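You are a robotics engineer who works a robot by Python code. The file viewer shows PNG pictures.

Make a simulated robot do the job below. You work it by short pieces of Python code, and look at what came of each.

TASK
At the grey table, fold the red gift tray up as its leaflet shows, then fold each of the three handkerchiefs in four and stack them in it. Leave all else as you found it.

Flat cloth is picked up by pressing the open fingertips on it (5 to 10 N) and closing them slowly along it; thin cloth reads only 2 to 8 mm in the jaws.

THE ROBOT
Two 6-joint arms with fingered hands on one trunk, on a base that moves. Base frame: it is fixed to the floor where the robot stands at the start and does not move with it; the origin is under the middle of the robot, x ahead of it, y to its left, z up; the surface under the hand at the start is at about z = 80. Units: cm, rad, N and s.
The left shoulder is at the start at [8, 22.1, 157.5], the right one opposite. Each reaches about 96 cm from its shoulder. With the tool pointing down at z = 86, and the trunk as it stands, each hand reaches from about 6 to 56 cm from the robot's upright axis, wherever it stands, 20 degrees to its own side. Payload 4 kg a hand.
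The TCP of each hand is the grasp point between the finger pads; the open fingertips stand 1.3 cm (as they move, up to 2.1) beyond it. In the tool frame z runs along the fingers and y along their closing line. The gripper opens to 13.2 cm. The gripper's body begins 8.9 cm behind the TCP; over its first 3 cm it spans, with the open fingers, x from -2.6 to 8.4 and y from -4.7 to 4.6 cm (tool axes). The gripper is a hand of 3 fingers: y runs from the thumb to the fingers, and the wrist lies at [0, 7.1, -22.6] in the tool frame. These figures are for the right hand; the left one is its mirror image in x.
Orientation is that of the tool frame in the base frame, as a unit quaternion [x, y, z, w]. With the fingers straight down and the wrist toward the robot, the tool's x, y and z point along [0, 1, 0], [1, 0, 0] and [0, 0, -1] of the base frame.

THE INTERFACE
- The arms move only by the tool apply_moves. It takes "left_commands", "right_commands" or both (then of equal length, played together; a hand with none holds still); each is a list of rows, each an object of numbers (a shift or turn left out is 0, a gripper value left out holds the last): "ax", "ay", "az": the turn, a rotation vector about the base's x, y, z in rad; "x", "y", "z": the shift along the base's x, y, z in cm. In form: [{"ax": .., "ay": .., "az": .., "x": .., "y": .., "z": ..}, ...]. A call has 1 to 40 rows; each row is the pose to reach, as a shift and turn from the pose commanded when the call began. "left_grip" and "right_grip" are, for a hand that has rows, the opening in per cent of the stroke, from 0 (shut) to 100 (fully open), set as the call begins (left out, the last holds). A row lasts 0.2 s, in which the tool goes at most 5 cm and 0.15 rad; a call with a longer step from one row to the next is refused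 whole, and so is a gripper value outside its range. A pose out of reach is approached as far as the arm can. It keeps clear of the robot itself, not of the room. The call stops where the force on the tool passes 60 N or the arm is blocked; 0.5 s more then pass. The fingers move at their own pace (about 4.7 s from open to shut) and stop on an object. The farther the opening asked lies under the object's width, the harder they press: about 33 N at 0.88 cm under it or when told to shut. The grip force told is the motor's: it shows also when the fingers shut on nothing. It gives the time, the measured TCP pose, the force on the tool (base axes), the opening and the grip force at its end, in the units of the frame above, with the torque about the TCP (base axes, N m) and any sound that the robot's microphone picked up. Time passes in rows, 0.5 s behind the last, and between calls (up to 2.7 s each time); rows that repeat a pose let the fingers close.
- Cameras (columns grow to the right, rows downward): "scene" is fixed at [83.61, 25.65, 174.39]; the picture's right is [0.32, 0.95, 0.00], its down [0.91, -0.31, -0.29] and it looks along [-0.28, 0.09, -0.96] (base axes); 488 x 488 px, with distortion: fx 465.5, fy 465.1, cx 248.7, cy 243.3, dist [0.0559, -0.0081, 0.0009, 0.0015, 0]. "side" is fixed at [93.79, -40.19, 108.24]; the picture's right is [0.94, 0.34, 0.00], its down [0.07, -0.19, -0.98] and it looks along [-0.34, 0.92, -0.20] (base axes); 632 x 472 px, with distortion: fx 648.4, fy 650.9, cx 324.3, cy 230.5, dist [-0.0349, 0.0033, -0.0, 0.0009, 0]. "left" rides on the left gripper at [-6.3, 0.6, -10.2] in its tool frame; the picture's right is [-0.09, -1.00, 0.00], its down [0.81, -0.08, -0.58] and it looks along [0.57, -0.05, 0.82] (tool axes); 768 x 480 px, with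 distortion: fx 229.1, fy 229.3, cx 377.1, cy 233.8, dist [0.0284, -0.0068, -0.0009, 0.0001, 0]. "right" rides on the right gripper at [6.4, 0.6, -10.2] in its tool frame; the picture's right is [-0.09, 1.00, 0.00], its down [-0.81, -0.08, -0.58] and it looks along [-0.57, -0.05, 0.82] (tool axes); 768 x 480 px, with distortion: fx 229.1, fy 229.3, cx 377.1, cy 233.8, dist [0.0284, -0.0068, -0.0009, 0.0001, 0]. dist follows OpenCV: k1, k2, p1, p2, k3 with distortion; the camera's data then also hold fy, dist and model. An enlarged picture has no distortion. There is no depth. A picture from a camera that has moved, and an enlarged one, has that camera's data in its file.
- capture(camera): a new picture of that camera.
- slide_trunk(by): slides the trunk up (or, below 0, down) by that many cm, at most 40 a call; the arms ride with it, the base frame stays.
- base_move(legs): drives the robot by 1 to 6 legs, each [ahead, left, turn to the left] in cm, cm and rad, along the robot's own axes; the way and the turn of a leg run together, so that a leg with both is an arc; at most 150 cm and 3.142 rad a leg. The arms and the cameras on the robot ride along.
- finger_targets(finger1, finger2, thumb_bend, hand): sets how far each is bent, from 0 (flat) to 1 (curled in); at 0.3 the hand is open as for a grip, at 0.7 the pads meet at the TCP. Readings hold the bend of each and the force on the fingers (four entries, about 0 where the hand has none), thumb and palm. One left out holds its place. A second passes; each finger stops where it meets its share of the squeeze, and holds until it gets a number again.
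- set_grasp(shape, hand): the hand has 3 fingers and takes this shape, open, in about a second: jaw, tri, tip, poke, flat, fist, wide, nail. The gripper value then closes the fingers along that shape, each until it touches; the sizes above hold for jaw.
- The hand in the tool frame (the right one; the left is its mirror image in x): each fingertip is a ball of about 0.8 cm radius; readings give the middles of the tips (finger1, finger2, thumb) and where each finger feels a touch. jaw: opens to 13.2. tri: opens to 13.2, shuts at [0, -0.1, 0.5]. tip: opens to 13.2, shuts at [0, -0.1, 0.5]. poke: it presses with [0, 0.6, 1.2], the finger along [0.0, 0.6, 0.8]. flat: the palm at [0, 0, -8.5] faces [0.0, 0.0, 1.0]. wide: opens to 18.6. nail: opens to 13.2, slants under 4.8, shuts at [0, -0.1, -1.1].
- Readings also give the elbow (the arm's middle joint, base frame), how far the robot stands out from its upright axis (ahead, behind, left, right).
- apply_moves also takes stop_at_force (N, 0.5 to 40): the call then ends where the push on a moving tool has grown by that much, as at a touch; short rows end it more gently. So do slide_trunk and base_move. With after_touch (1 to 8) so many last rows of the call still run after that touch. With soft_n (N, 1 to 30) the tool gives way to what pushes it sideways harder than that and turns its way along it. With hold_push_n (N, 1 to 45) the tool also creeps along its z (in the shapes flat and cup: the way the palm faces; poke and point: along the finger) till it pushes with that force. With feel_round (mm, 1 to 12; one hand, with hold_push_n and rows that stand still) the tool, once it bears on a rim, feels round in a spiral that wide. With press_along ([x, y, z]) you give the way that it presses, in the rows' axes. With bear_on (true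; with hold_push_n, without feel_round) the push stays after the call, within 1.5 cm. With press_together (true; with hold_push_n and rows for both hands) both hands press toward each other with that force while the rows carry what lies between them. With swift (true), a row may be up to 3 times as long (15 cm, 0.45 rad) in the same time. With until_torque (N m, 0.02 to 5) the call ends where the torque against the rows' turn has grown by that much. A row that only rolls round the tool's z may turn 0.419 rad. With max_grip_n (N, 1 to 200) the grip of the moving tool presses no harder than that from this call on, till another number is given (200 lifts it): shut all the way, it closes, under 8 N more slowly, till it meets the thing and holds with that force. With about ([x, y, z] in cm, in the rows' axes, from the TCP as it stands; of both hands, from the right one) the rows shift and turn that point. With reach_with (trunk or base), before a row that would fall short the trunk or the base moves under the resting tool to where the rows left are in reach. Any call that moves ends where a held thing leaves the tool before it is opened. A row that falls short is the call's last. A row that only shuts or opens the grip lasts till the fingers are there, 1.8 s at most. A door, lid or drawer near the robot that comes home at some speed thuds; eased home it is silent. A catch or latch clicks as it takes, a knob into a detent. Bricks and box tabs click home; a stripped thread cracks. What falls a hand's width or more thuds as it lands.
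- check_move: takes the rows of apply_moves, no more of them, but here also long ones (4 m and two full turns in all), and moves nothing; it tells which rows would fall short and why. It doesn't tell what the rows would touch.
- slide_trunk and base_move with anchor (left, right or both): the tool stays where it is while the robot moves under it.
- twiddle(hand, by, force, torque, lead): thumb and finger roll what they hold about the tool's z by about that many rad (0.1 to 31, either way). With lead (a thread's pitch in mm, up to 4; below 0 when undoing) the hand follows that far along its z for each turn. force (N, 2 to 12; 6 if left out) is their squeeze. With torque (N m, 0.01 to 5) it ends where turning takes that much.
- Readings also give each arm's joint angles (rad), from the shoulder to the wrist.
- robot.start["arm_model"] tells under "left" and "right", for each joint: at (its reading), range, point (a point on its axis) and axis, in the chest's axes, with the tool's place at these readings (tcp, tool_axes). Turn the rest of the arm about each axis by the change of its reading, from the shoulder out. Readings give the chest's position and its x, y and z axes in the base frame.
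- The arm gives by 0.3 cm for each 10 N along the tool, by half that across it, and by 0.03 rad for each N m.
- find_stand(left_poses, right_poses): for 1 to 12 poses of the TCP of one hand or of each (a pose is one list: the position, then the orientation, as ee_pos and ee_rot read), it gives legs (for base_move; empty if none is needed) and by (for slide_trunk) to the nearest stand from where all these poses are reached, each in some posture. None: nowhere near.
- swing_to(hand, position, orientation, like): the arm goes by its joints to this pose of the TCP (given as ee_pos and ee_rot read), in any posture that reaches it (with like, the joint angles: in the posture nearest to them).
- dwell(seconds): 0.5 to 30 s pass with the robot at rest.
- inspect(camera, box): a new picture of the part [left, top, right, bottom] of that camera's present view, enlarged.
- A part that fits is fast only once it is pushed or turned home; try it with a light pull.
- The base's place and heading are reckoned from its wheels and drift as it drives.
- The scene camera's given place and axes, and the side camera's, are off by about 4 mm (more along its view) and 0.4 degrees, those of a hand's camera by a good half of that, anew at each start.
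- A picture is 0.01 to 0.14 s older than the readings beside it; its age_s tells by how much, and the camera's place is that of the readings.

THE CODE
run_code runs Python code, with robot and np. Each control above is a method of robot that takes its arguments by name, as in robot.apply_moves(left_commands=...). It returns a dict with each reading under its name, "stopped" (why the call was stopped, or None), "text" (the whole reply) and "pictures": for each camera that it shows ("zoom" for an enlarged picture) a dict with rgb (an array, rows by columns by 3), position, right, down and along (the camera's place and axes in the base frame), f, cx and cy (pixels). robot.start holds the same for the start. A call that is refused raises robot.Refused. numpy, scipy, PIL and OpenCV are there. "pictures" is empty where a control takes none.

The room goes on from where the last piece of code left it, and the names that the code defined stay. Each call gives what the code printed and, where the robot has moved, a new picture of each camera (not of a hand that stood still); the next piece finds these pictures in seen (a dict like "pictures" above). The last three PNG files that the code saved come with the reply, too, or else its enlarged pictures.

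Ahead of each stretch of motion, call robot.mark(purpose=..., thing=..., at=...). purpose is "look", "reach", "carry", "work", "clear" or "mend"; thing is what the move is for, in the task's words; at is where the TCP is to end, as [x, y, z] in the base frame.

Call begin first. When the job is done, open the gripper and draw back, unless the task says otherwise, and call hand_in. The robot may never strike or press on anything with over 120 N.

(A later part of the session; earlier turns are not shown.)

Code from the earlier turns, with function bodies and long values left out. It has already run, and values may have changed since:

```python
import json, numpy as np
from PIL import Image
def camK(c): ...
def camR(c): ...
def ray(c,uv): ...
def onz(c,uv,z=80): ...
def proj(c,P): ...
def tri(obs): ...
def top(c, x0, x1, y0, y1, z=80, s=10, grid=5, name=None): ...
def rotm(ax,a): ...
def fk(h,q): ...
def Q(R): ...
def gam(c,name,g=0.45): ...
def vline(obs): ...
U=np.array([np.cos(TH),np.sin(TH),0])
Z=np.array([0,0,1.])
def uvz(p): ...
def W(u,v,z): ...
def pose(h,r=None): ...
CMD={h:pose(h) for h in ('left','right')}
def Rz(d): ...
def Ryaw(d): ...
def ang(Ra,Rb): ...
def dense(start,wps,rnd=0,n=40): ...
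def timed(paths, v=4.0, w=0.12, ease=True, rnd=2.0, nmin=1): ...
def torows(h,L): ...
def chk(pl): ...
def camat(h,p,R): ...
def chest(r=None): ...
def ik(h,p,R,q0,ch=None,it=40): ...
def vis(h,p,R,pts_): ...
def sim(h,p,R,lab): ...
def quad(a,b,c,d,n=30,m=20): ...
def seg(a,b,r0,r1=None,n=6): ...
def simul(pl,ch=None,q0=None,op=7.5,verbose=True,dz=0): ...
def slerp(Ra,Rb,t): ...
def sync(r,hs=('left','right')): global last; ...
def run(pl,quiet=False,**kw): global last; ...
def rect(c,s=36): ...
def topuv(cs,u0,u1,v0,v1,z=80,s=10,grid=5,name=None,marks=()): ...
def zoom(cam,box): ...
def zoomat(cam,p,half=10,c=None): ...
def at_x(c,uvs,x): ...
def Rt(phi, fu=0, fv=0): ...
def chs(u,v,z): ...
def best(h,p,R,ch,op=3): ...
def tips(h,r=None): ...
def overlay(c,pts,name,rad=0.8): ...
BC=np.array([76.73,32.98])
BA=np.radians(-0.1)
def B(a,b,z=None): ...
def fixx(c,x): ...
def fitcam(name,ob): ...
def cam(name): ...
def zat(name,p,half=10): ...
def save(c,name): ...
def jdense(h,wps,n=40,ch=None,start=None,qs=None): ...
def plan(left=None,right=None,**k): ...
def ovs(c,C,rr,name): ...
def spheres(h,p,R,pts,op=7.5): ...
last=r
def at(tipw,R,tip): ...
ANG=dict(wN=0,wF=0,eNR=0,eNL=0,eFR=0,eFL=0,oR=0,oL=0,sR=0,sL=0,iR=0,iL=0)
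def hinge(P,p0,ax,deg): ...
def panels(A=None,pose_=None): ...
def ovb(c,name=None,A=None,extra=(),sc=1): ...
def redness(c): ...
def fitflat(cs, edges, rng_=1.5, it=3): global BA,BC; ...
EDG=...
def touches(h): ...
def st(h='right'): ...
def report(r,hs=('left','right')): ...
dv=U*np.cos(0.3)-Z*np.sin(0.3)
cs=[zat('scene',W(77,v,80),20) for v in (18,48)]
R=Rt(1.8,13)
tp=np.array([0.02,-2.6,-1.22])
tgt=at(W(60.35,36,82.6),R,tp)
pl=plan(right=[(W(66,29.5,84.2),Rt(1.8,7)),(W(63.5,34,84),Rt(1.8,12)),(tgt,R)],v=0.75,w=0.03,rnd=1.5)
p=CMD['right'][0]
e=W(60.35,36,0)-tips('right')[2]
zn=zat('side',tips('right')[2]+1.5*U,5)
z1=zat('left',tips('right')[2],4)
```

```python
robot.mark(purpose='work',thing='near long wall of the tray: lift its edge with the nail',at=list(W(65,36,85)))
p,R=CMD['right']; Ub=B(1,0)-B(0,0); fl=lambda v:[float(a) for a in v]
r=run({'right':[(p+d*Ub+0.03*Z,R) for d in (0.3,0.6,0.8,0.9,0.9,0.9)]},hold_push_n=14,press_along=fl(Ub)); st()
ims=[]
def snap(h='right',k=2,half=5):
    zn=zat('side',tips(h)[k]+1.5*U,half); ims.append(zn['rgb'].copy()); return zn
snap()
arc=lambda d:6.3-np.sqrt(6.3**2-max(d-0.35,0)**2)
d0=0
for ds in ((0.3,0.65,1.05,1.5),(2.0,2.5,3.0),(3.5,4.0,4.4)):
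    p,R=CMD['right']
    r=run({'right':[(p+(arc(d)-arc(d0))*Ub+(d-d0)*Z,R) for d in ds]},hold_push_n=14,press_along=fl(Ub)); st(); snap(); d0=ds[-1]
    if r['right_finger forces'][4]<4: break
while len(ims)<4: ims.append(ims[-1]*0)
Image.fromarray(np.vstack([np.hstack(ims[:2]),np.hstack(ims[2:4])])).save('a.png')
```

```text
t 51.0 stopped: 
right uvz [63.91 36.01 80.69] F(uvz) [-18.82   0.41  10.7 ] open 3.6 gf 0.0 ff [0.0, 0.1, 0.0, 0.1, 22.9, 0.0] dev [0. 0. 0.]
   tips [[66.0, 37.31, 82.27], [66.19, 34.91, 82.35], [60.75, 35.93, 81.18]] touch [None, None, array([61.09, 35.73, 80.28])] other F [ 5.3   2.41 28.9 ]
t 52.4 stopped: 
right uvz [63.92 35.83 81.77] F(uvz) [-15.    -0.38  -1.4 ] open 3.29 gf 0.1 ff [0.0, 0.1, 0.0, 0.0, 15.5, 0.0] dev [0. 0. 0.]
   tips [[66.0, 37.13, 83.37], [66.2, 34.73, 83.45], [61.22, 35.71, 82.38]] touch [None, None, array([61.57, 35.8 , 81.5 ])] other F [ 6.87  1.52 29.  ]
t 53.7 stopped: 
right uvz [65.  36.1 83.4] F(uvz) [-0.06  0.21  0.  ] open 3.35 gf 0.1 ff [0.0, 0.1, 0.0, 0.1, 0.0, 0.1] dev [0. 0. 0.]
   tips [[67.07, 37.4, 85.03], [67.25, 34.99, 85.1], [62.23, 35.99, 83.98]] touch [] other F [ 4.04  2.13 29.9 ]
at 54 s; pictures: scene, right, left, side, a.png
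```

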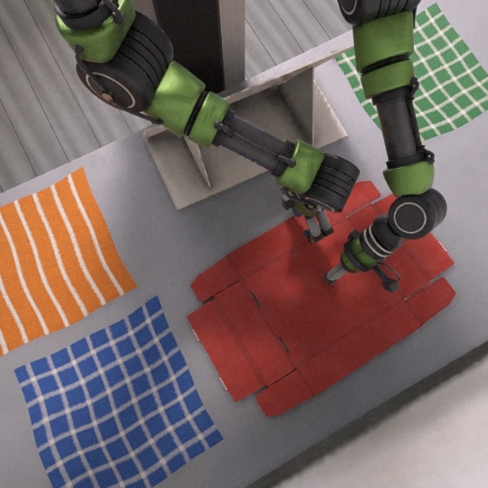

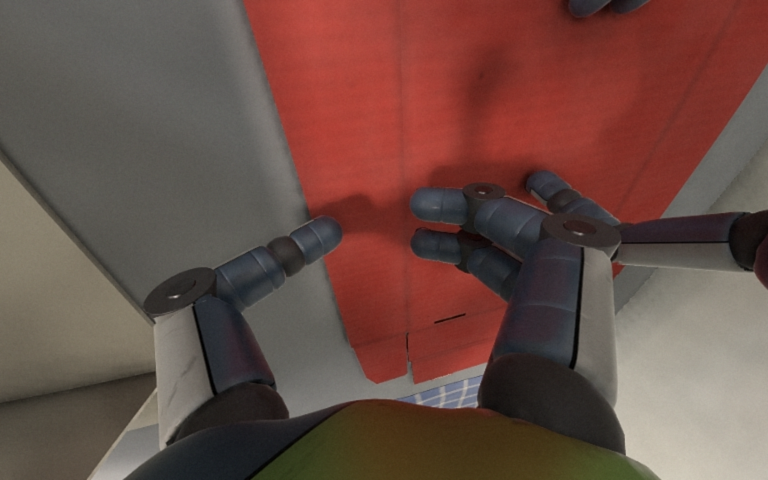

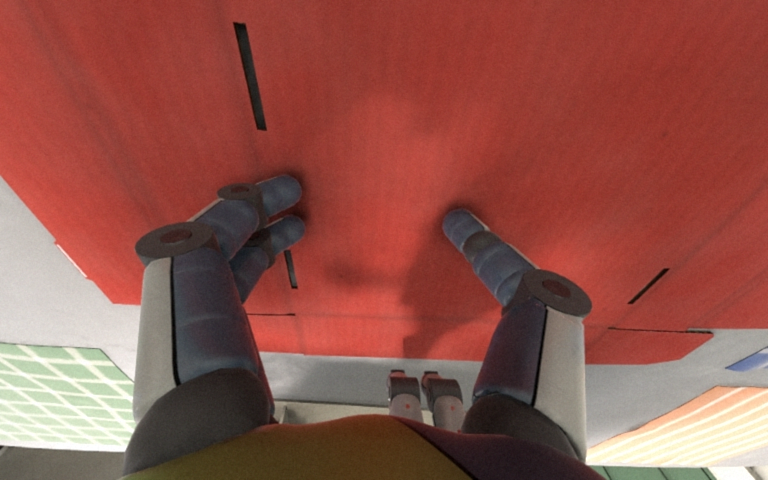

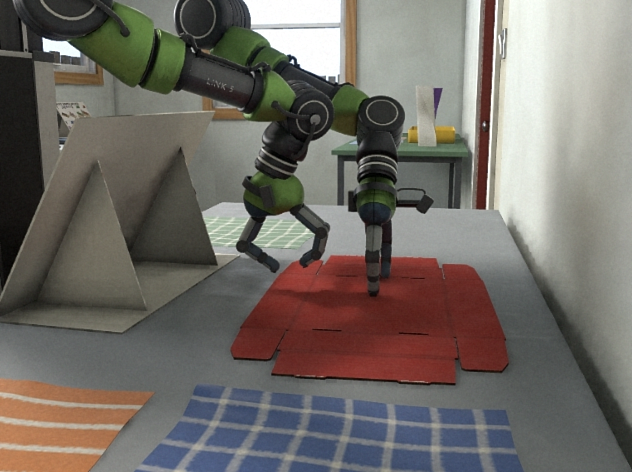

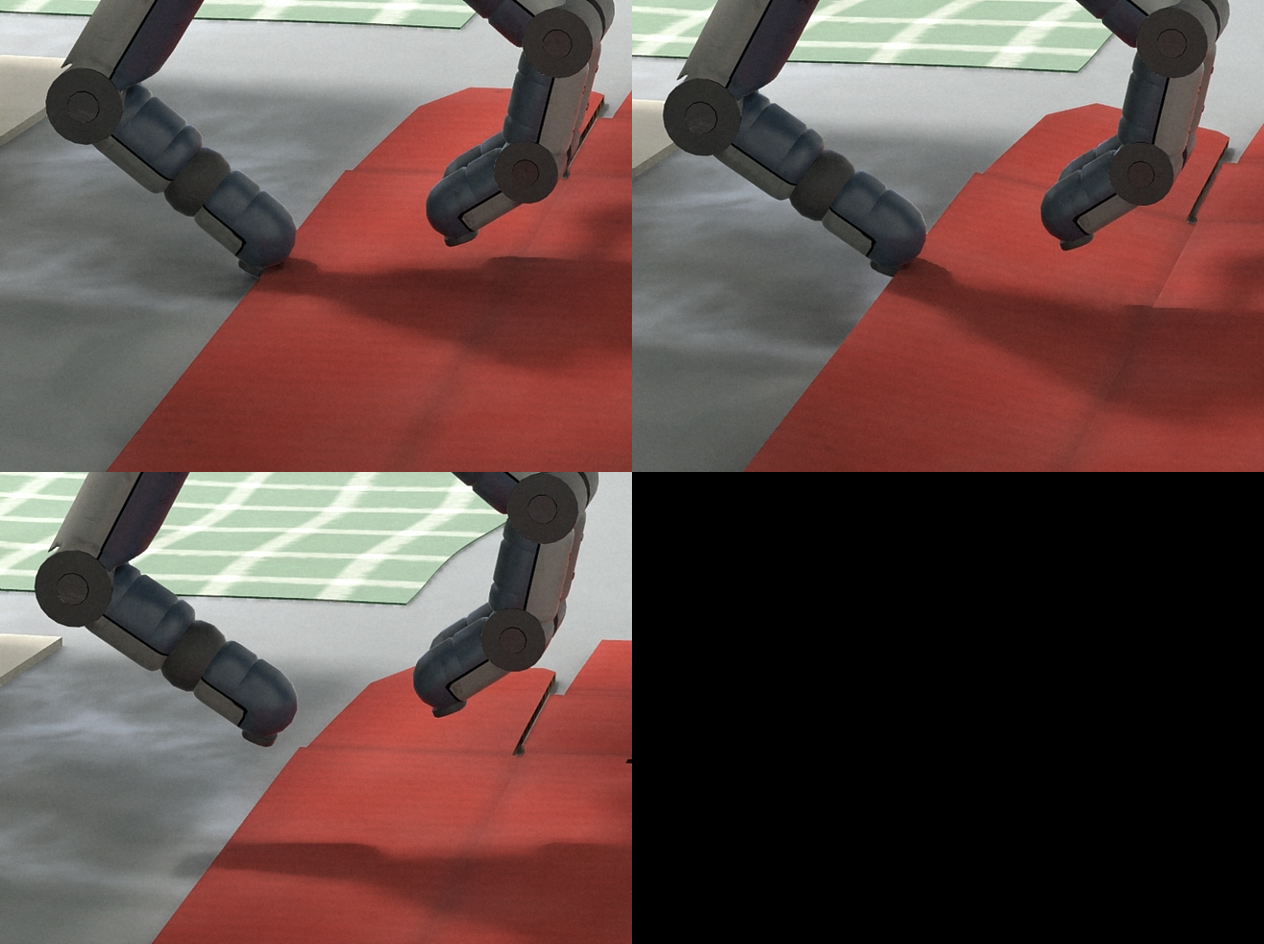

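```python
CMD['right']=pose('right')
cs=[zat('scene',W(77,v,80),20) for v in (18,48)]
fitflat(cs,EDG['F']+EDG['L']+EDG['R']+EDG['ears'],1.5); e=uvz(B(-16.48,-3.5)); print(e, uvz(tips('left')))
z1=zat('side',W(64,13,80),4); ovb(z1,'a.png',sc=1.5)
z1=zat('right',B(-16.48,-3),5); ovb(z1,'b.png',sc=1.3)
ph=np.degrees(BA); tp=np.array([-0.03,-7.45,0.37]); c0=W(e[0]-0.4,29,80.8)
for fu in (3,15,25,33,40):
    R=Rt(ph,fu); print(fu); simul({'right':[(at(c0,R,tp),R)]})
```

```text
blank [77.81 32.96] deg 2.41 n 85 mad 0.01
[61.5  28.77 80.3 ] [[78.44 44.38 81.28]
 [76.1  44.51 81.26]
 [77.31 35.1  81.17]]
3
right n 1 ikerr 0.000 margin 0.25 (j5 row 0) stand 8.4 (row 0) wall 23.8 q [-0.46  0.25  0.    0.91  0.24 -1.76  0.38]
arm-arm 0.2 (row 0)
15
right n 1 ikerr 0.000 margin 0.32 (j5 row 0) stand 4.4 (row 0) wall 26.6 q [-0.52  0.06  0.    1.22  0.19 -1.68  0.46]
arm-arm 1.0 (row 0)
25
right n 1 ikerr 0.000 margin 0.44 (j5 row 0) stand 2.9 (row 0) wall 27.5 q [-0.59 -0.06  0.    1.39  0.12 -1.57  0.53]
arm-arm 1.8 (row 0)
33
right n 1 ikerr 0.000 margin 0.55 (j5 row 0) stand 2.6 (row 0) wall 28.5 q [-0.65 -0.14  0.    1.48  0.05 -1.45  0.6 ]
arm-arm 3.2 (row 0)
40
right n 1 ikerr 0.000 margin 0.66 (j5 row 0) stand 2.1 (row 0) wall 29.5 q [-0.72 -0.21  0.    1.53 -0.02 -1.35  0.69]
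arm-arm 4.5 (row 0)
at 54 s; pictures: a.png, b.png
```

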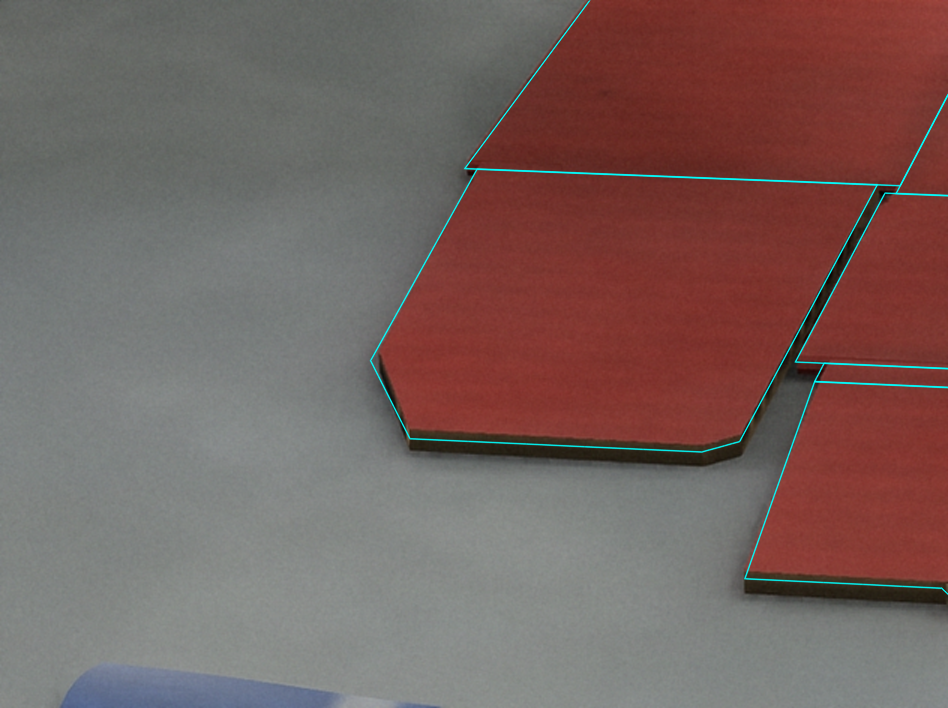

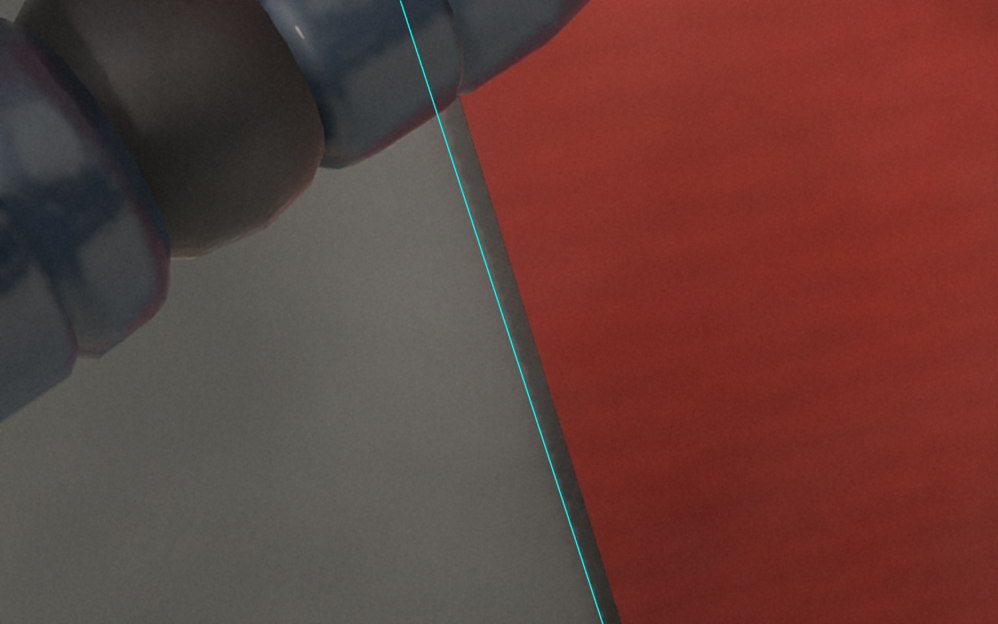

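```python
Ub=B(1,0)-B(0,0); R=Rt(ph,3.5); tgt=at(W(60.85,28.5,82.3),R,tp)
robot.mark(purpose='mend',thing='near long wall of the tray: thumb pad to its edge',at=list(tgt-1.5*Z))
pl=plan(right=[(W(65.5,30,84.3),Rt(ph,8)),(tgt,R)],v=0.75,w=0.03,rnd=1.5); print(len(pl['right']))
r=run(pl,right_grip=100); st()
p=CMD['right'][0]; e=W(60.9,28.5,0)-tips('right')[2]; e[2]=0
r=run({'right':[(p+e-d*Z,R) for d in (0.5,0.9,1.2,1.4,1.6,1.8,2.0,2.2)]},stop_at_force=5); st(); print(r['right_fingertips'])
zn=zat('side',tips('right')[2]+1.5*U,5); overlay(zn,tips('right'),'a.png',0.8)
```

```text
15
t 57.3 stopped: 
right uvz [68.28 28.82 83.15] F(uvz) [0.63 0.09 0.7 ] open 13.11 gf 0.2 ff [0.1, 0.0, 0.0, 0.0, 0.0, 0.0] dev [ 0.03 -0.02  0.03]
   tips [[75.57, 30.32, 83.06], [75.78, 27.88, 82.98], [60.78, 28.56, 82.26]] touch [] other F [ 4.58  2.33 30.1 ]
t 59.5 stopped: stopped in row 8 (right hand): the force on the tool changed by as much as was asked; the commanded pose now l
right uvz [68.42 28.78 81.56] F(uvz) [1.01 0.53 2.9 ] open 13.2 gf 0.1 ff [0.0, 0.0, 0.1, 0.1, 3.0, 0.0] dev [0. 0. 0.]
   tips [[75.71, 30.27, 81.4], [75.91, 27.84, 81.32], [60.9, 28.52, 80.74]] touch [None, None, array([61.06, 28.5 , 79.98])] other F [ 4.35  2.17 30.3 ]
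[[1.23, 7.32, 0.54], [-1.21, 7.43, 0.62], [0.01, -7.55, 0.43]]
at 59 s; pictures: scene, right, side, a.png
```

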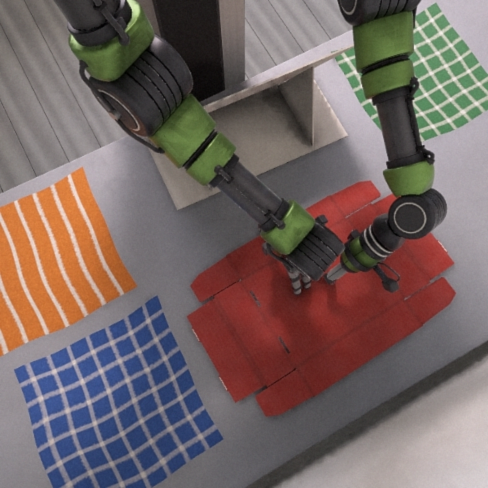

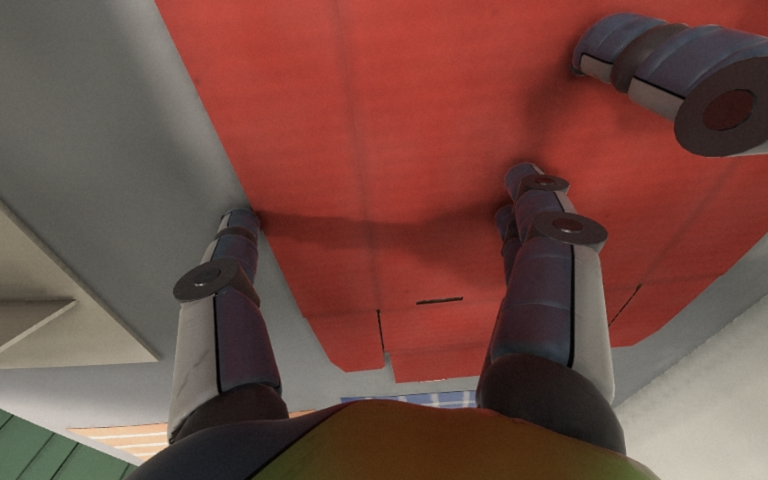

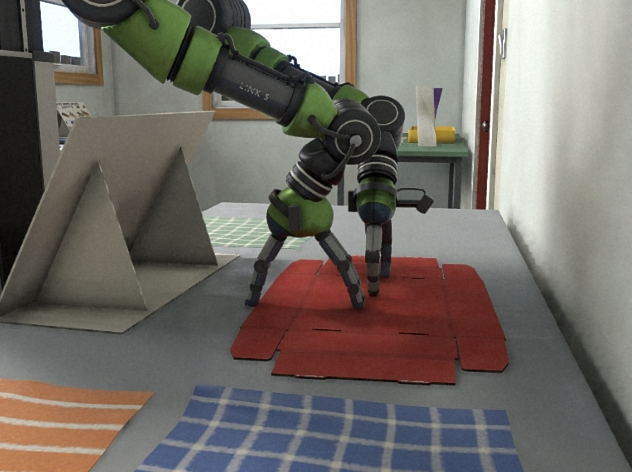

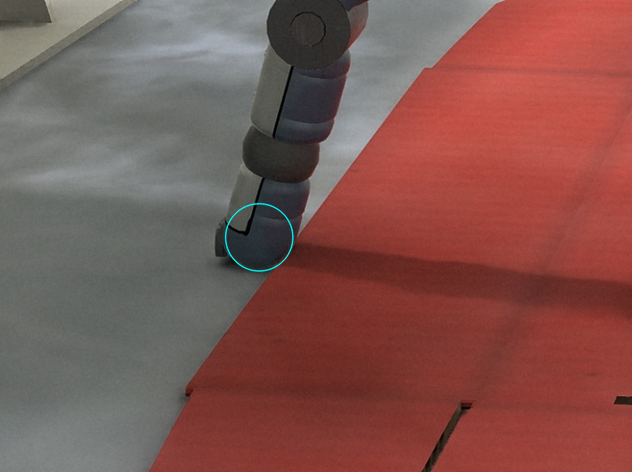

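```python
robot.mark(purpose='work',thing='near long wall of the tray: roll the thumb under its edge',at=list(W(67,28.7,85)))
p,R=CMD['right']; dv=Ub*np.cos(0.25)-Z*np.sin(0.25)
r=run({'right':[(p+d*Ub,R) for d in (0.2,0.35,0.45,0.45,0.45)]},hold_push_n=11,press_along=fl(dv)); st(); print(r['right_fingertips'])
ims=[]; snap()
def roll(h,k,axis,degs,rise):
    p,R=CMD[h]; c=tips(h)[k]; L=[]
    for d,z in zip(degs,rise):
        A=rotm(axis,np.radians(d)); L.append((c+A@(p-c)+z*Z,A@R))
    return {h:L}
Vb=np.cross(Z,Ub)
degs=np.array([1.5,4,7,10,13,16,19,22,25,28,30]); rise=np.interp(degs,[0,12,30],[0,0.05,0.45])
r=run(roll('right',2,-Vb,degs,rise),hold_push_n=10,press_along=fl(Ub)); st(); print(r['right_fingertips']); snap()
Image.fromarray(np.hstack(ims[:2])).save('a.png')
```

```text
t 61.2 stopped: 
right uvz [69.19 28.73 81.36] F(uvz) [-9.52  1.29  5.5 ] open 13.2 gf 0.1 ff [0.0, 0.0, 0.0, 0.0, 9.8, 0.0] dev [0. 0. 0.]
   tips [[76.48, 30.23, 81.14], [76.68, 27.79, 81.07], [61.19, 28.48, 80.8]] touch [None, None, array([61.6 , 28.49, 80.38])] other F [ 6.53  1.88 28.  ]
[[1.23, 7.32, 0.54], [-1.21, 7.43, 0.62], [0.04, -8.02, 0.21]]
t 64.1 stopped: 
right uvz [68.6  28.64 85.54] F(uvz) [-10.94  -1.     0.7 ] open 13.19 gf 0.1 ff [0.0, 0.0, 0.1, 0.0, 13.0, 0.1] dev [0. 0. 0.]
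   tips [[75.02, 30.16, 88.98], [75.26, 27.72, 88.98], [62.38, 28.35, 81.24]] touch [None, None, array([61.88, 28.62, 80.21])] other F [ 6.73  1.85 29.4 ]
[[1.23, 7.32, 0.54], [-1.21, 7.43, 0.62], [-0.02, -7.56, 0.32]]
at 64 s; pictures: scene, right, side, a.png
```

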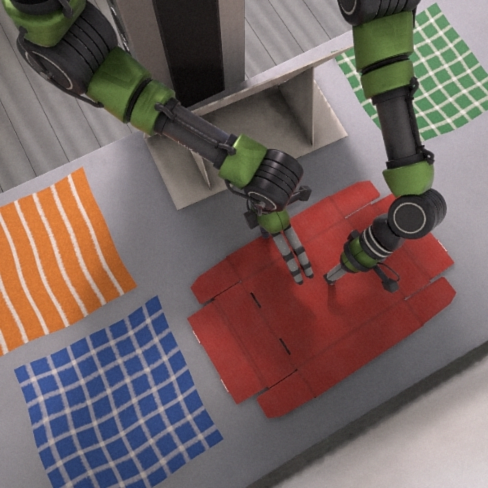

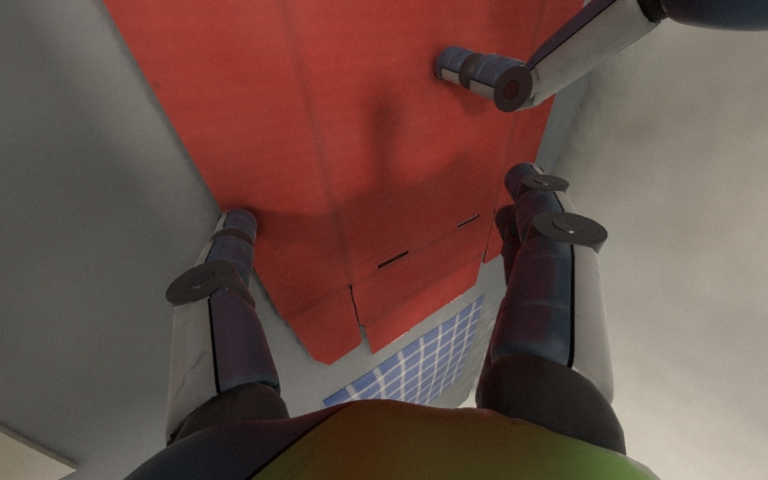

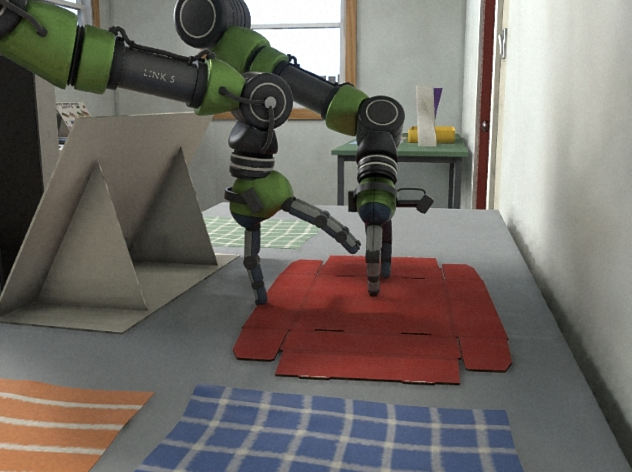

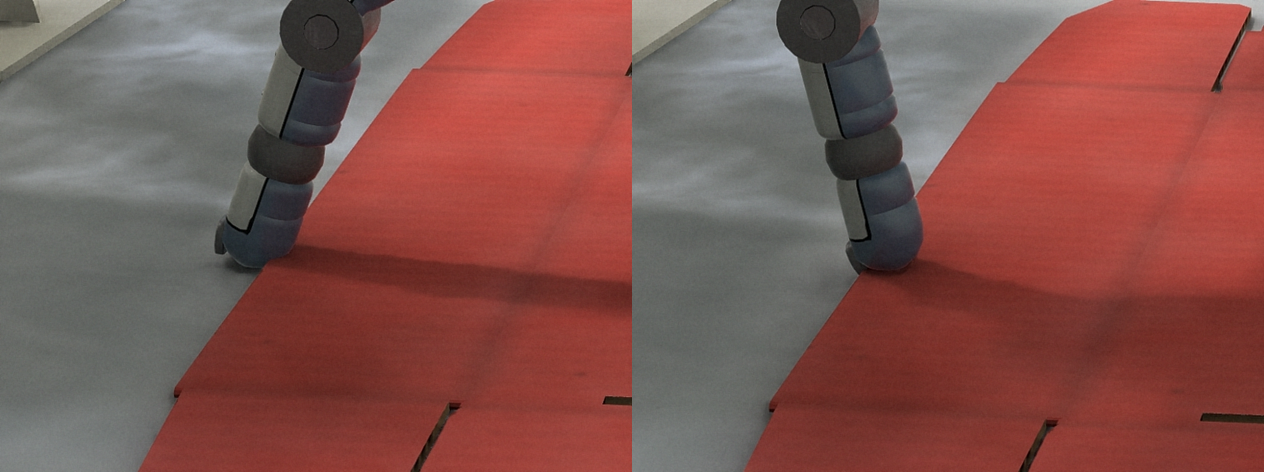

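```python
CMD['right']=pose('right')
def refit(keys,rng_=1.5):
    cs=[zat('scene',W(BC[0],v,80),20) for v in (BC[1]-15,BC[1]+15)]; fitflat(cs,sum([EDG[k] for k in keys],[]),rng_)
refit(['F','L','R','ears'])
HO=0.24*U   # hand-camera reading minus scene-camera reading
def Rtilt(phi,t):   # tool y at table azimuth phi, tool z leaned t deg toward that azimuth
    R=Rt(phi); return rotm(R[:,0],-np.radians(t))@R
print(Rtilt(0,13)[:,2],Rt(0,13)[:,2])
ph=np.degrees(BA); Ub=B(1,0)-B(0,0); Vb=B(0,1)-B(0,0)
nd=0.9*Ub+0.436*Vb; nd/=np.linalg.norm(nd)
cpt=B(-15.25,-21.55)+HO; print(uvz(cpt))
R=Rtilt(ph+26,11); tpn=np.array([0.02,-2.6,-1.22]); c0=cpt-0.9*nd; c0[2]=82.5
tgt=at(c0,R,tpn)
p,R0=CMD['right']
pl=plan(right=[(p-1.2*Ub+0.2*Z,R0),(p-2.5*Ub+2.0*Z-3*Vb,slerp(R0,R,0.2)),(tgt+2*Z+3*Vb,slerp(R0,R,0.85)),(tgt,R)],v=1.3,w=0.05,rnd=1.0); simul(pl,op=5)
print(uvz([p for p,_ in pl['right']]))
simul({'right':[(tgt-1.5*Z,R),(tgt+4.5*Z+2.5*Vb,R)]},op=2.7)
ovb(zat('scene',cpt,9),'a.png',sc=1.5)
```

```text
blank [77.98 32.94] deg 2.95 n 86 mad 0.01
[ 0.22  0.04 -0.97] [ 0.22  0.04 -0.97]
[64.1  10.63 80.3 ]
right n 18 ikerr 0.000 margin 0.26 (j5 row 13) stand 2.6 (row 16) wall 29.6 q [-0.06 -0.08  0.    1.33 -0.22 -1.72 -0.43]
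arm-arm 5.5 (row 0)
[[68.06 28.62 85.63]
 [67.38 28.18 85.96]
 [66.91 27.29 86.5 ]
 [66.54 26.29 87.08]
 [66.28 25.23 87.32]
 [66.17 24.1  87.06]
 [66.1  22.95 86.67]
 [66.03 21.81 86.28]
 [65.97 20.66 85.89]
 [65.9  19.51 85.49]
 [65.83 18.36 85.1 ]
 [65.76 17.21 84.71]
 [65.7  16.06 84.32]
 [65.64 14.92 83.9 ]
 [65.64 13.85 83.34]
 [65.69 12.84 82.68]
 [65.74 11.98 82.1 ]
 [65.76 11.53 81.8 ]]
right n 2 ikerr 0.000 margin 0.14 (j5 row 1) stand 2.3 (row 0) wall 30.1 q [-0.14 -0.12  0.    1.51 -0.19 -1.87 -0.39]
arm-arm 19.1 (row 1)
at 64 s; pictures: a.png
```

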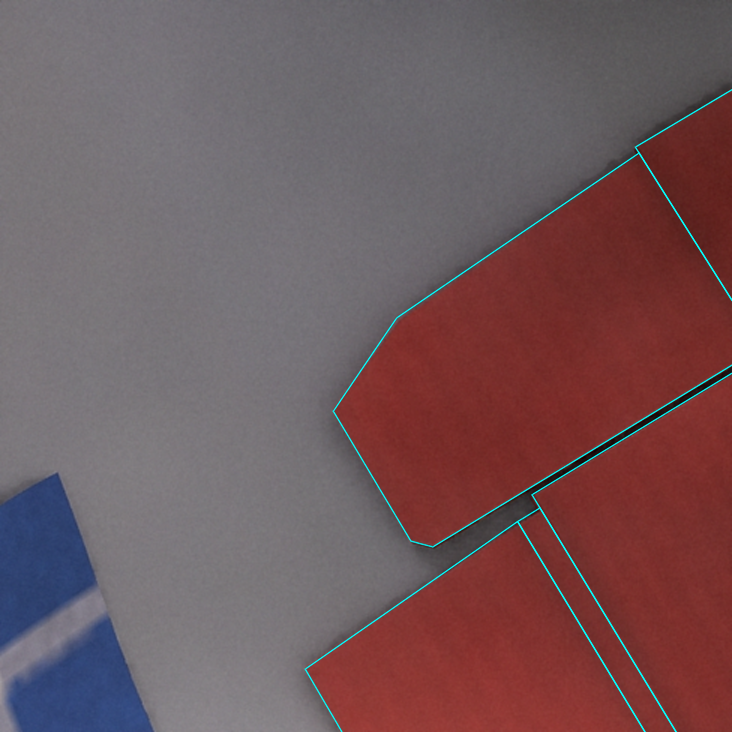

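```python
robot.mark(purpose='mend',thing='near right ear of the tray: nail to its corner',at=list(tgt-1.5*Z))
r=run(pl,right_grip=26); st()
r=run({'left':[CMD['left']]*3},hold_push_n=38,bear_on=True)
def setdown(h,k,target,force=3,ds=(0.5,0.9,1.2,1.4,1.6,1.8,2.0,2.2)):
    p,R=CMD[h]; e=np.array(target)-tips(h)[k]; e[2]=0
    r=run({h:[(p+e-d*Z,R) for d in ds]},stop_at_force=force); st(h); return r
refit(['F','L','R','ears']); cpt=B(-15.25,-21.55)+HO
r=setdown('right',2,cpt-0.85*nd)
zn=zat('side',tips('right')[2]+1.5*U,5); overlay(zn,tips('right'),'a.png',0.8)
ovb(zat('right',cpt,5),'b.png')
```

```text
t 68.2 stopped: 
right uvz [66.39 11.66 81.91] F(uvz) [0.58 0.4  1.1 ] open 3.39 gf 0.1 ff [0.0, 0.0, 0.0, 0.1, 0.0, 0.0] dev [0.63 0.13 0.11]
   tips [[67.68, 13.77, 83.51], [68.92, 11.71, 83.58], [63.9, 10.32, 82.53]] touch [] other F [ 4.97  2.26 32.1 ]
t 69.1 stopped: 
left uvz [77.37 39.7  81.61] F(uvz) [ 3.31  2.05 38.9 ] open 7.39 gf 0.7 ff [10.2, 11.7, 0.1, 0.1, 17.3, 0.0] dev [0. 0. 0.]
blank [77.99 32.93] deg 2.97 n 84 mad 0.01
t 71.2 stopped: stopped in row 7 (right hand): the force on the tool changed by as much as was asked; the commanded pose now l
right uvz [65.9  11.56 80.42] F(uvz) [0.7  0.49 1.5 ] open 3.46 gf 0.1 ff [0.0, 0.0, 0.1, 0.0, 1.1, 0.0] dev [0. 0. 0.]
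   tips [[67.18, 13.67, 82.02], [68.42, 11.62, 82.09], [63.41, 10.23, 81.05]] touch [None, None, array([63.63, 10.38, 80.03])] other F [ 2.83  1.63 39.2 ]
at 71 s; pictures: scene, right, side, a.png, b.png
```

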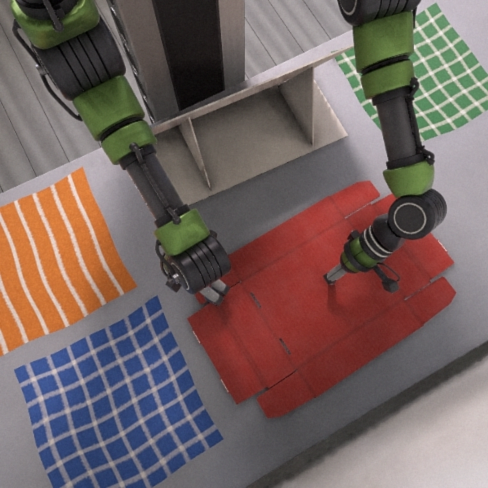

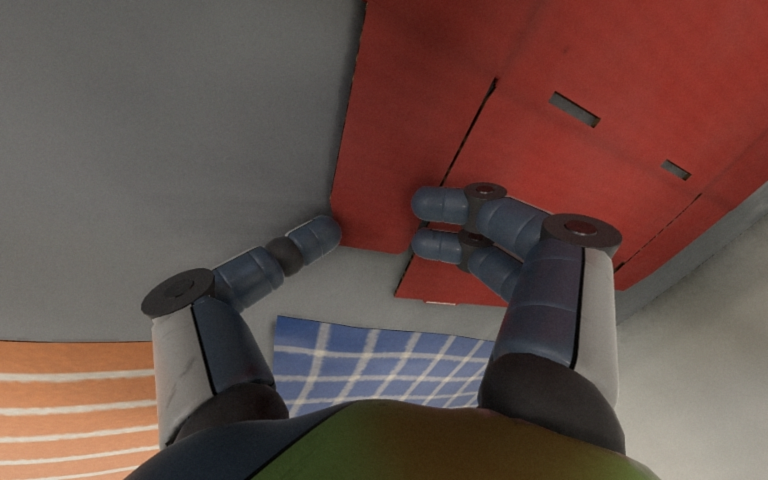

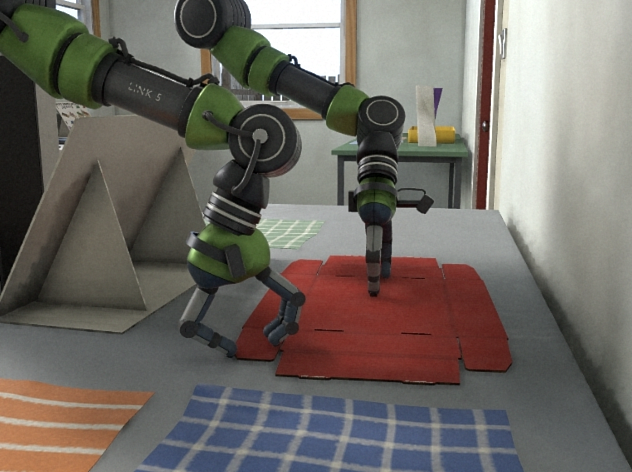

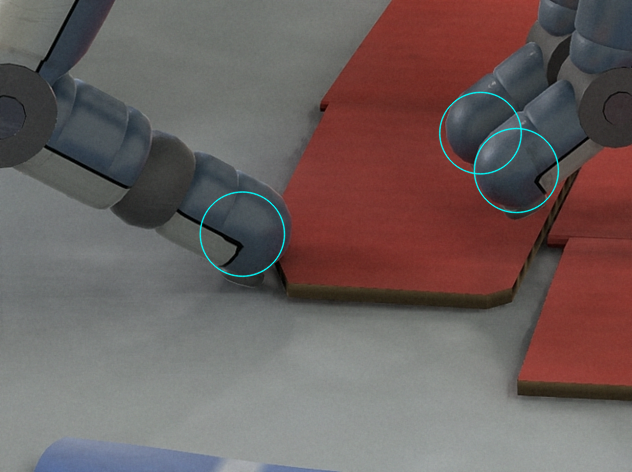

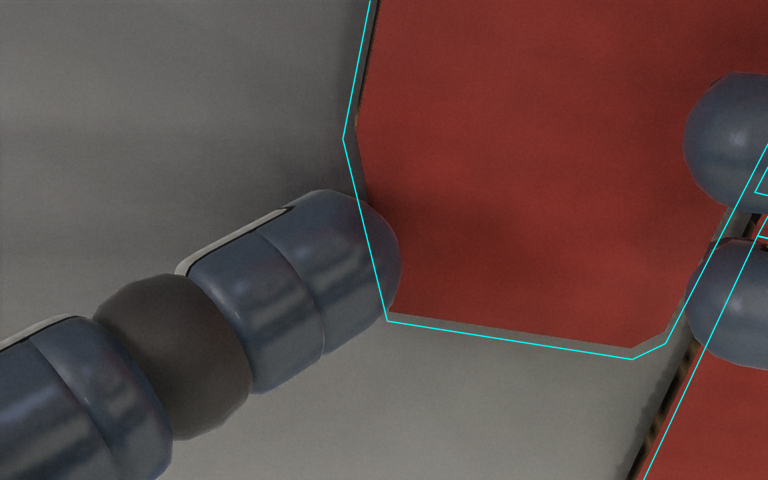

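```python
robot.mark(purpose='work',thing='near right ear of the tray: lift its tip',at=list(W(66.5,14,86)))
Ub=B(1,0)-B(0,0); Vb=B(0,1)-B(0,0)
p,R=CMD['right']
r=run({'right':[(p+d*nd,R) for d in (0.25,0.5,0.6,0.6,0.6)]},hold_push_n=6.5,press_along=fl(nd)); st()
ims=[]; snap(half=7)
def eara(d): 
    dz=max(d-0.4,0); return (8.45-np.sqrt(8.45**2-dz**2))*Vb+d*Z
d0=0
for ds in ((0.3,0.7,1.2,1.8,2.4,3.0),(3.6,4.2,4.8,5.4,6.0)):
    p,R=CMD['right']
    r=run({'right':[(p+eara(d)-eara(d0),R) for d in ds]},hold_push_n=6.5,press_along=fl(nd)); st(); snap(half=7); d0=ds[-1]
    if r['right_finger forces'][4]<2: break
while len(ims)<4: ims.append(ims[-1]*0)
Image.fromarray(np.vstack([np.hstack(ims[:2]),np.hstack(ims[2:4])])).save('a.png')
```

```text
t 72.9 stopped: 
right uvz [66.33 11.87 80.6 ] F(uvz) [-8.37 -5.92  8.7 ] open 3.51 gf 0.1 ff [0.0, 0.0, 0.0, 0.1, 12.9, 0.1] dev [0. 0. 0.]
   tips [[67.63, 13.99, 82.17], [68.87, 11.93, 82.24], [63.78, 10.4, 81.06]] touch [None, None, array([64.04, 10.56, 80.16])] other F [ 5.36  2.7  36.9 ]
t 74.8 stopped: 
right uvz [66.18 12.16 83.43] F(uvz) [-4.86 -5.03  1.6 ] open 3.36 gf 0.1 ff [0.1, 0.0, 0.1, 0.1, 7.1, 0.0] dev [0. 0. 0.]
   tips [[67.47, 14.28, 85.02], [68.71, 12.22, 85.09], [63.78, 10.81, 84.07]] touch [None, None, array([64.29, 10.56, 83.02])] other F [ 4.27  2.9  37.6 ]
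t 76.4 stopped: 
right uvz [66.25 13.94 86.38] F(uvz) [0.27 0.36 0.7 ] open 3.37 gf 0.0 ff [0.0, 0.0, 0.1, 0.0, 0.0, 0.0] dev [0. 0. 0.]
   tips [[67.53, 16.05, 87.98], [68.77, 13.99, 88.06], [63.77, 12.6, 87.0]] touch [] other F [ 3.41  2.03 38.9 ]
at 76 s; pictures: scene, right, side, a.png
```

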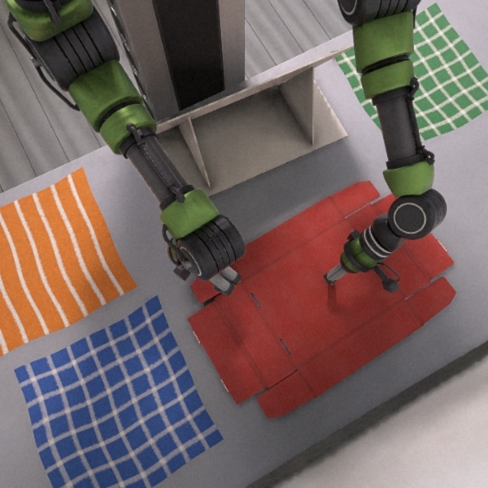

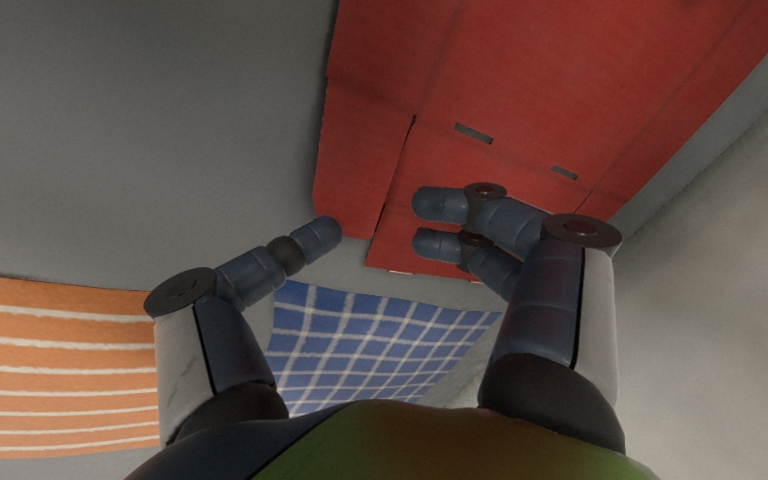

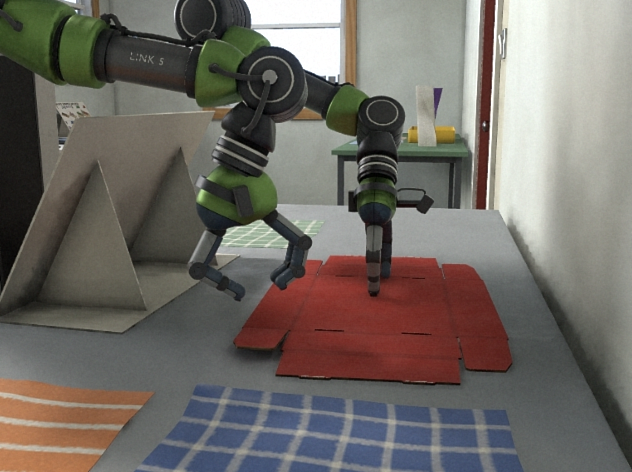

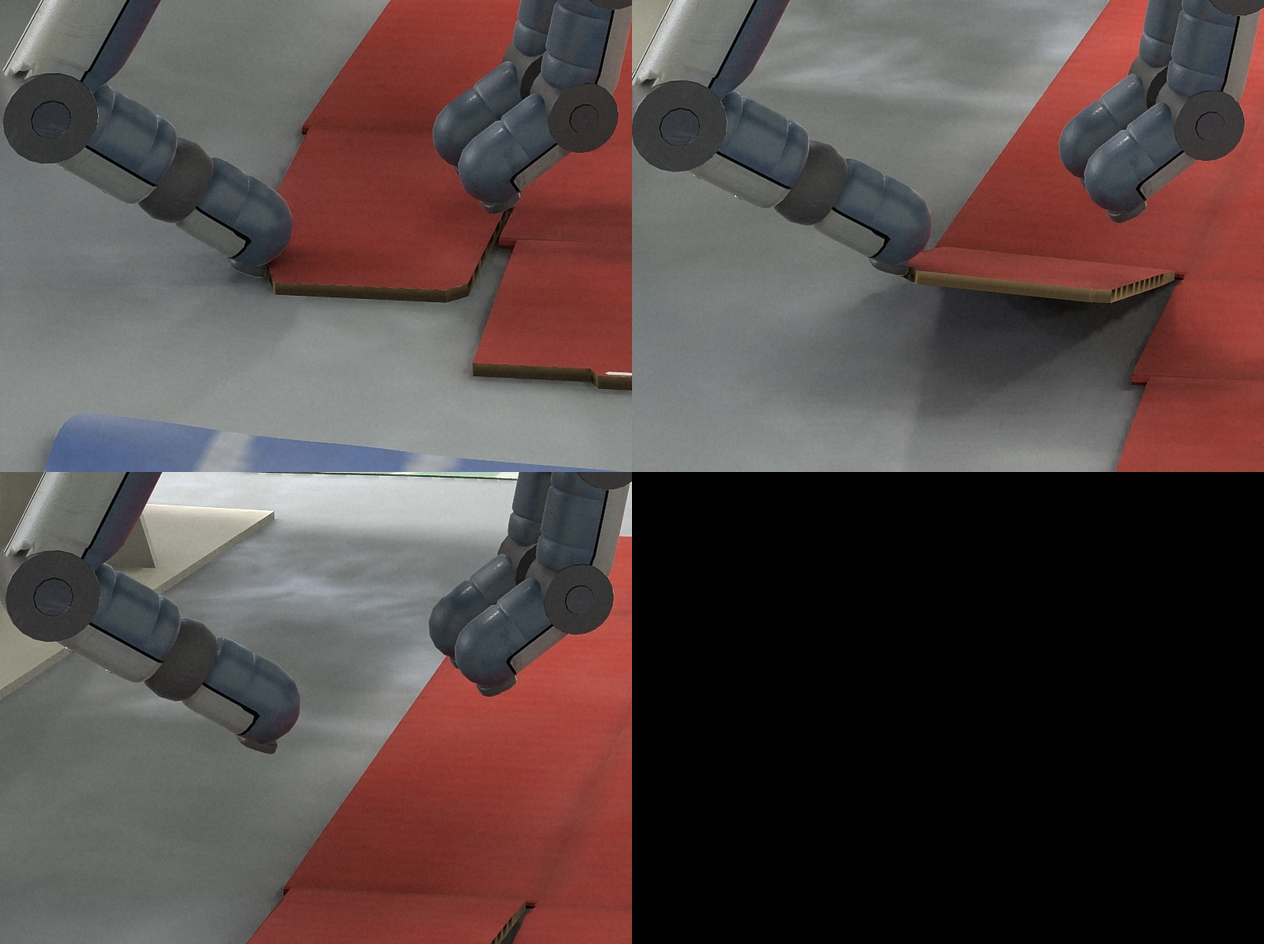

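```python
CMD['right']=pose('right'); refit(['F','L','R'])
z1=zat('side',W(65,14,81),6)
ims=[ovb(z1,None,A=dict(eNR=a)) for a in (6,8,10,12)]
Image.fromarray(np.vstack([np.hstack(ims[:2]),np.hstack(ims[2:4])])).save('a.png')
```

```text
blank [78.   32.94] deg 3.00 n 59 mad 0.01
at 76 s; pictures: a.png
```

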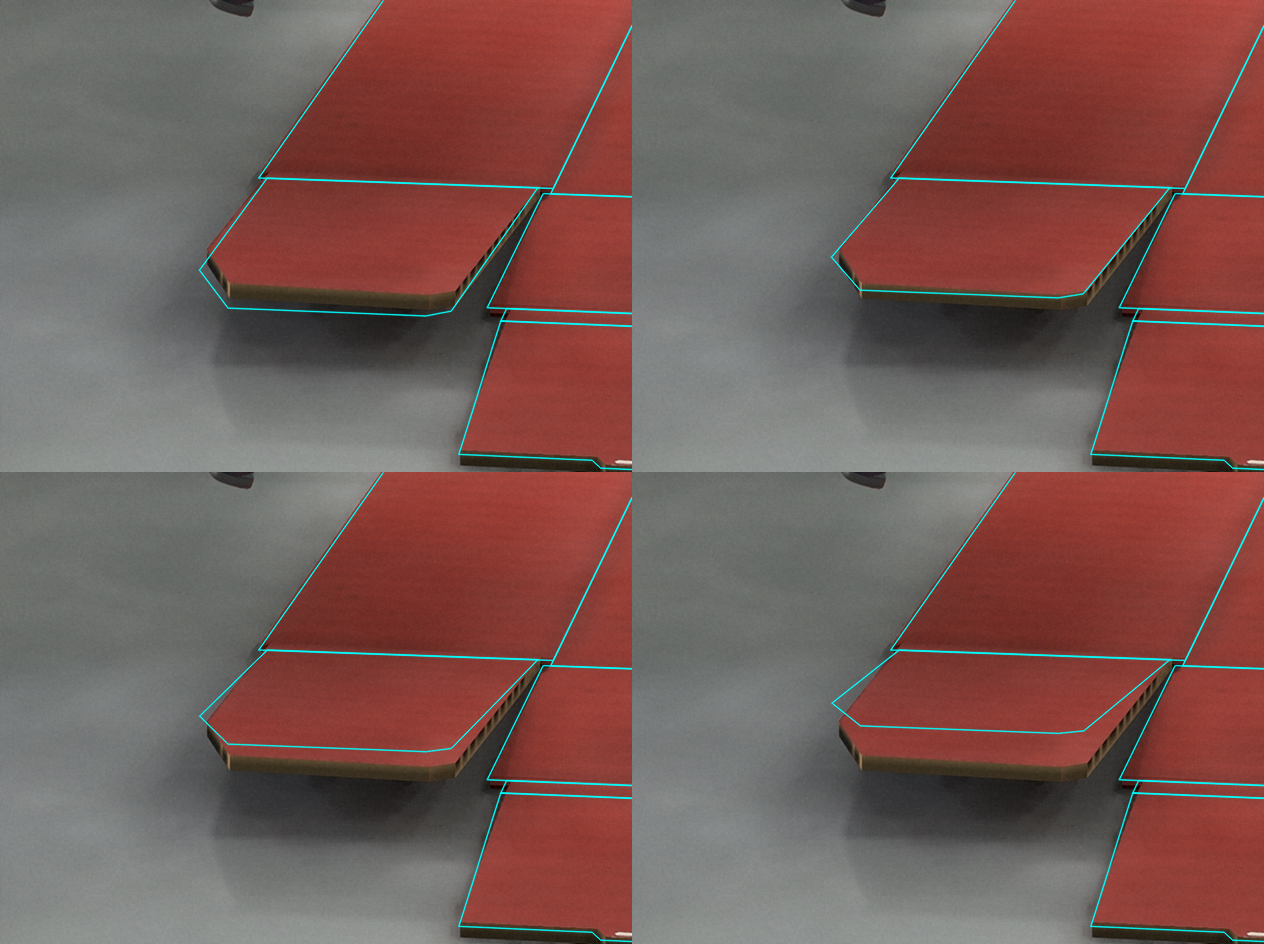

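```python
ANG['eNR']=8; ph=np.degrees(BA); Ub=B(1,0)-B(0,0); Vb=B(0,1)-B(0,0)
def TB(a,b,z): return B(a,b,z)+HO
for phi in (15,29,45):
  for t in (18,25):
    R=Rtilt(ph+phi,t); out=[]
    for a,b,z in ((-14,-24.1,81.1),(-14.2,-21.8,84),(-15.8,-15,82),(-16,-8,82),(-12.5,-8,93)):
        k=best('right',at(TB(a,b,z),R,tpn),R,chest()); out.append('%.2f/%.1f'%(k[1],k[3]))
    print(phi,t,out)
for phi,fu in ((120,12),(135,12),(150,10),(135,18),(90,22)):
    R=Rt(phi,fu); p=at(TB(12.6,9,81.3),R,[0,0,0.5]); q,e,mg,pts=ik('left',p,R,[0,0.6,0,0.4,0.8,-0.7,2.2]); print(phi,fu,'%.3f'%e,q,mg.min())
```

```text
15 18 ['0.42/2.9', '0.32/3.2', '0.37/1.8', '0.37/2.1', '0.04/5.8']
15 25 ['0.53/2.6', '0.44/3.1', '0.49/1.8', '0.49/1.7', '0.15/5.5']
29 18 ['0.46/2.7', '0.35/3.1', '0.38/1.8', '0.37/2.0', '0.04/5.8']
29 25 ['0.56/2.6', '0.47/3.1', '0.50/1.8', '0.49/1.7', '0.15/5.5']
45 18 ['0.52/2.6', '0.41/3.0', '0.42/1.7', '0.39/1.9', '0.06/5.7']
45 25 ['0.61/2.6', '0.51/3.1', '0.53/1.9', '0.50/1.7', '0.18/5.5']
120 12 0.000 [-0.13  0.45  0.    0.53  1.07 -0.59  1.36] 0.4956786325962491
135 12 0.000 [-0.16  0.4   0.    0.62  1.04 -0.41  1.62] 0.5832070503088652
150 10 0.000 [-0.2   0.39  0.    0.64  0.77 -0.26  2.12] 0.6029115112306919
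135 18 0.000 [-0.17  0.33  0.    0.68  1.25 -0.35  1.38] 0.6440605292670067
90 22 0.000 [-0.11  0.44  0.    0.53  1.   -0.8   0.88] 0.49425229856912567
at 76 s; pictures: none, as the robot has not moved
```

```python
R=Rtilt(ph+29,23)
robot.mark(purpose='work',thing='near right ear of the tray: get the thumb under it',at=list(at(TB(-15,-20,82),R,tpn)))
pl=plan(right=[(at(TB(-14.3,-24.6,84),R,tpn),R),(at(TB(-14.0,-24.3,81.2),R,tpn),R)],v=1.6,w=0.06,rnd=1); simul(pl,op=2.7)
p=pl['right'][-1][0]; pl['right']+=[(p+d*Vb,R) for d in (0.3,0.6,0.9,1.2,1.5)]
r=run(pl,stop_at_force=3); st()
ims=[]; snap(half=8)
print(r['right_finger forces'])
Image.fromarray(ims[0]).save('a.png')
def inB(p):
    d=np.array(p)-HO-B(0,0); return np.stack([d@Ub,d@Vb,np.array(p)[...,2]],-1)
print(inB(tips('right')))
```

```text
right n 7 ikerr 0.000 margin 0.20 (j5 row 0) stand 2.7 (row 6) wall 30.5 q [ 0.08 -0.12  0.    1.36 -0.18 -1.48 -0.61]
arm-arm 19.6 (row 0)
t 81.3 stopped: 
right uvz [67.87 10.95 81.12] F(uvz) [ 0.77 -0.24  0.9 ] open 3.41 gf 0.0 ff [0.0, 0.0, 0.0, 0.1, 0.3, 0.1] dev [-0.02  0.01  0.03]
   tips [[68.78, 12.96, 83.07], [70.12, 10.97, 83.15], [65.42, 9.44, 81.24]] touch [] other F [ 2.92  2.12 38.8 ]
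[0.0, 0.0, 0.0, 0.1, 0.3, 0.1]
[[-10.49 -19.46  83.07]
 [ -9.26 -21.52  83.15]
 [-14.03 -22.8   81.24]]
at 81 s; pictures: scene, right, side, a.png
```

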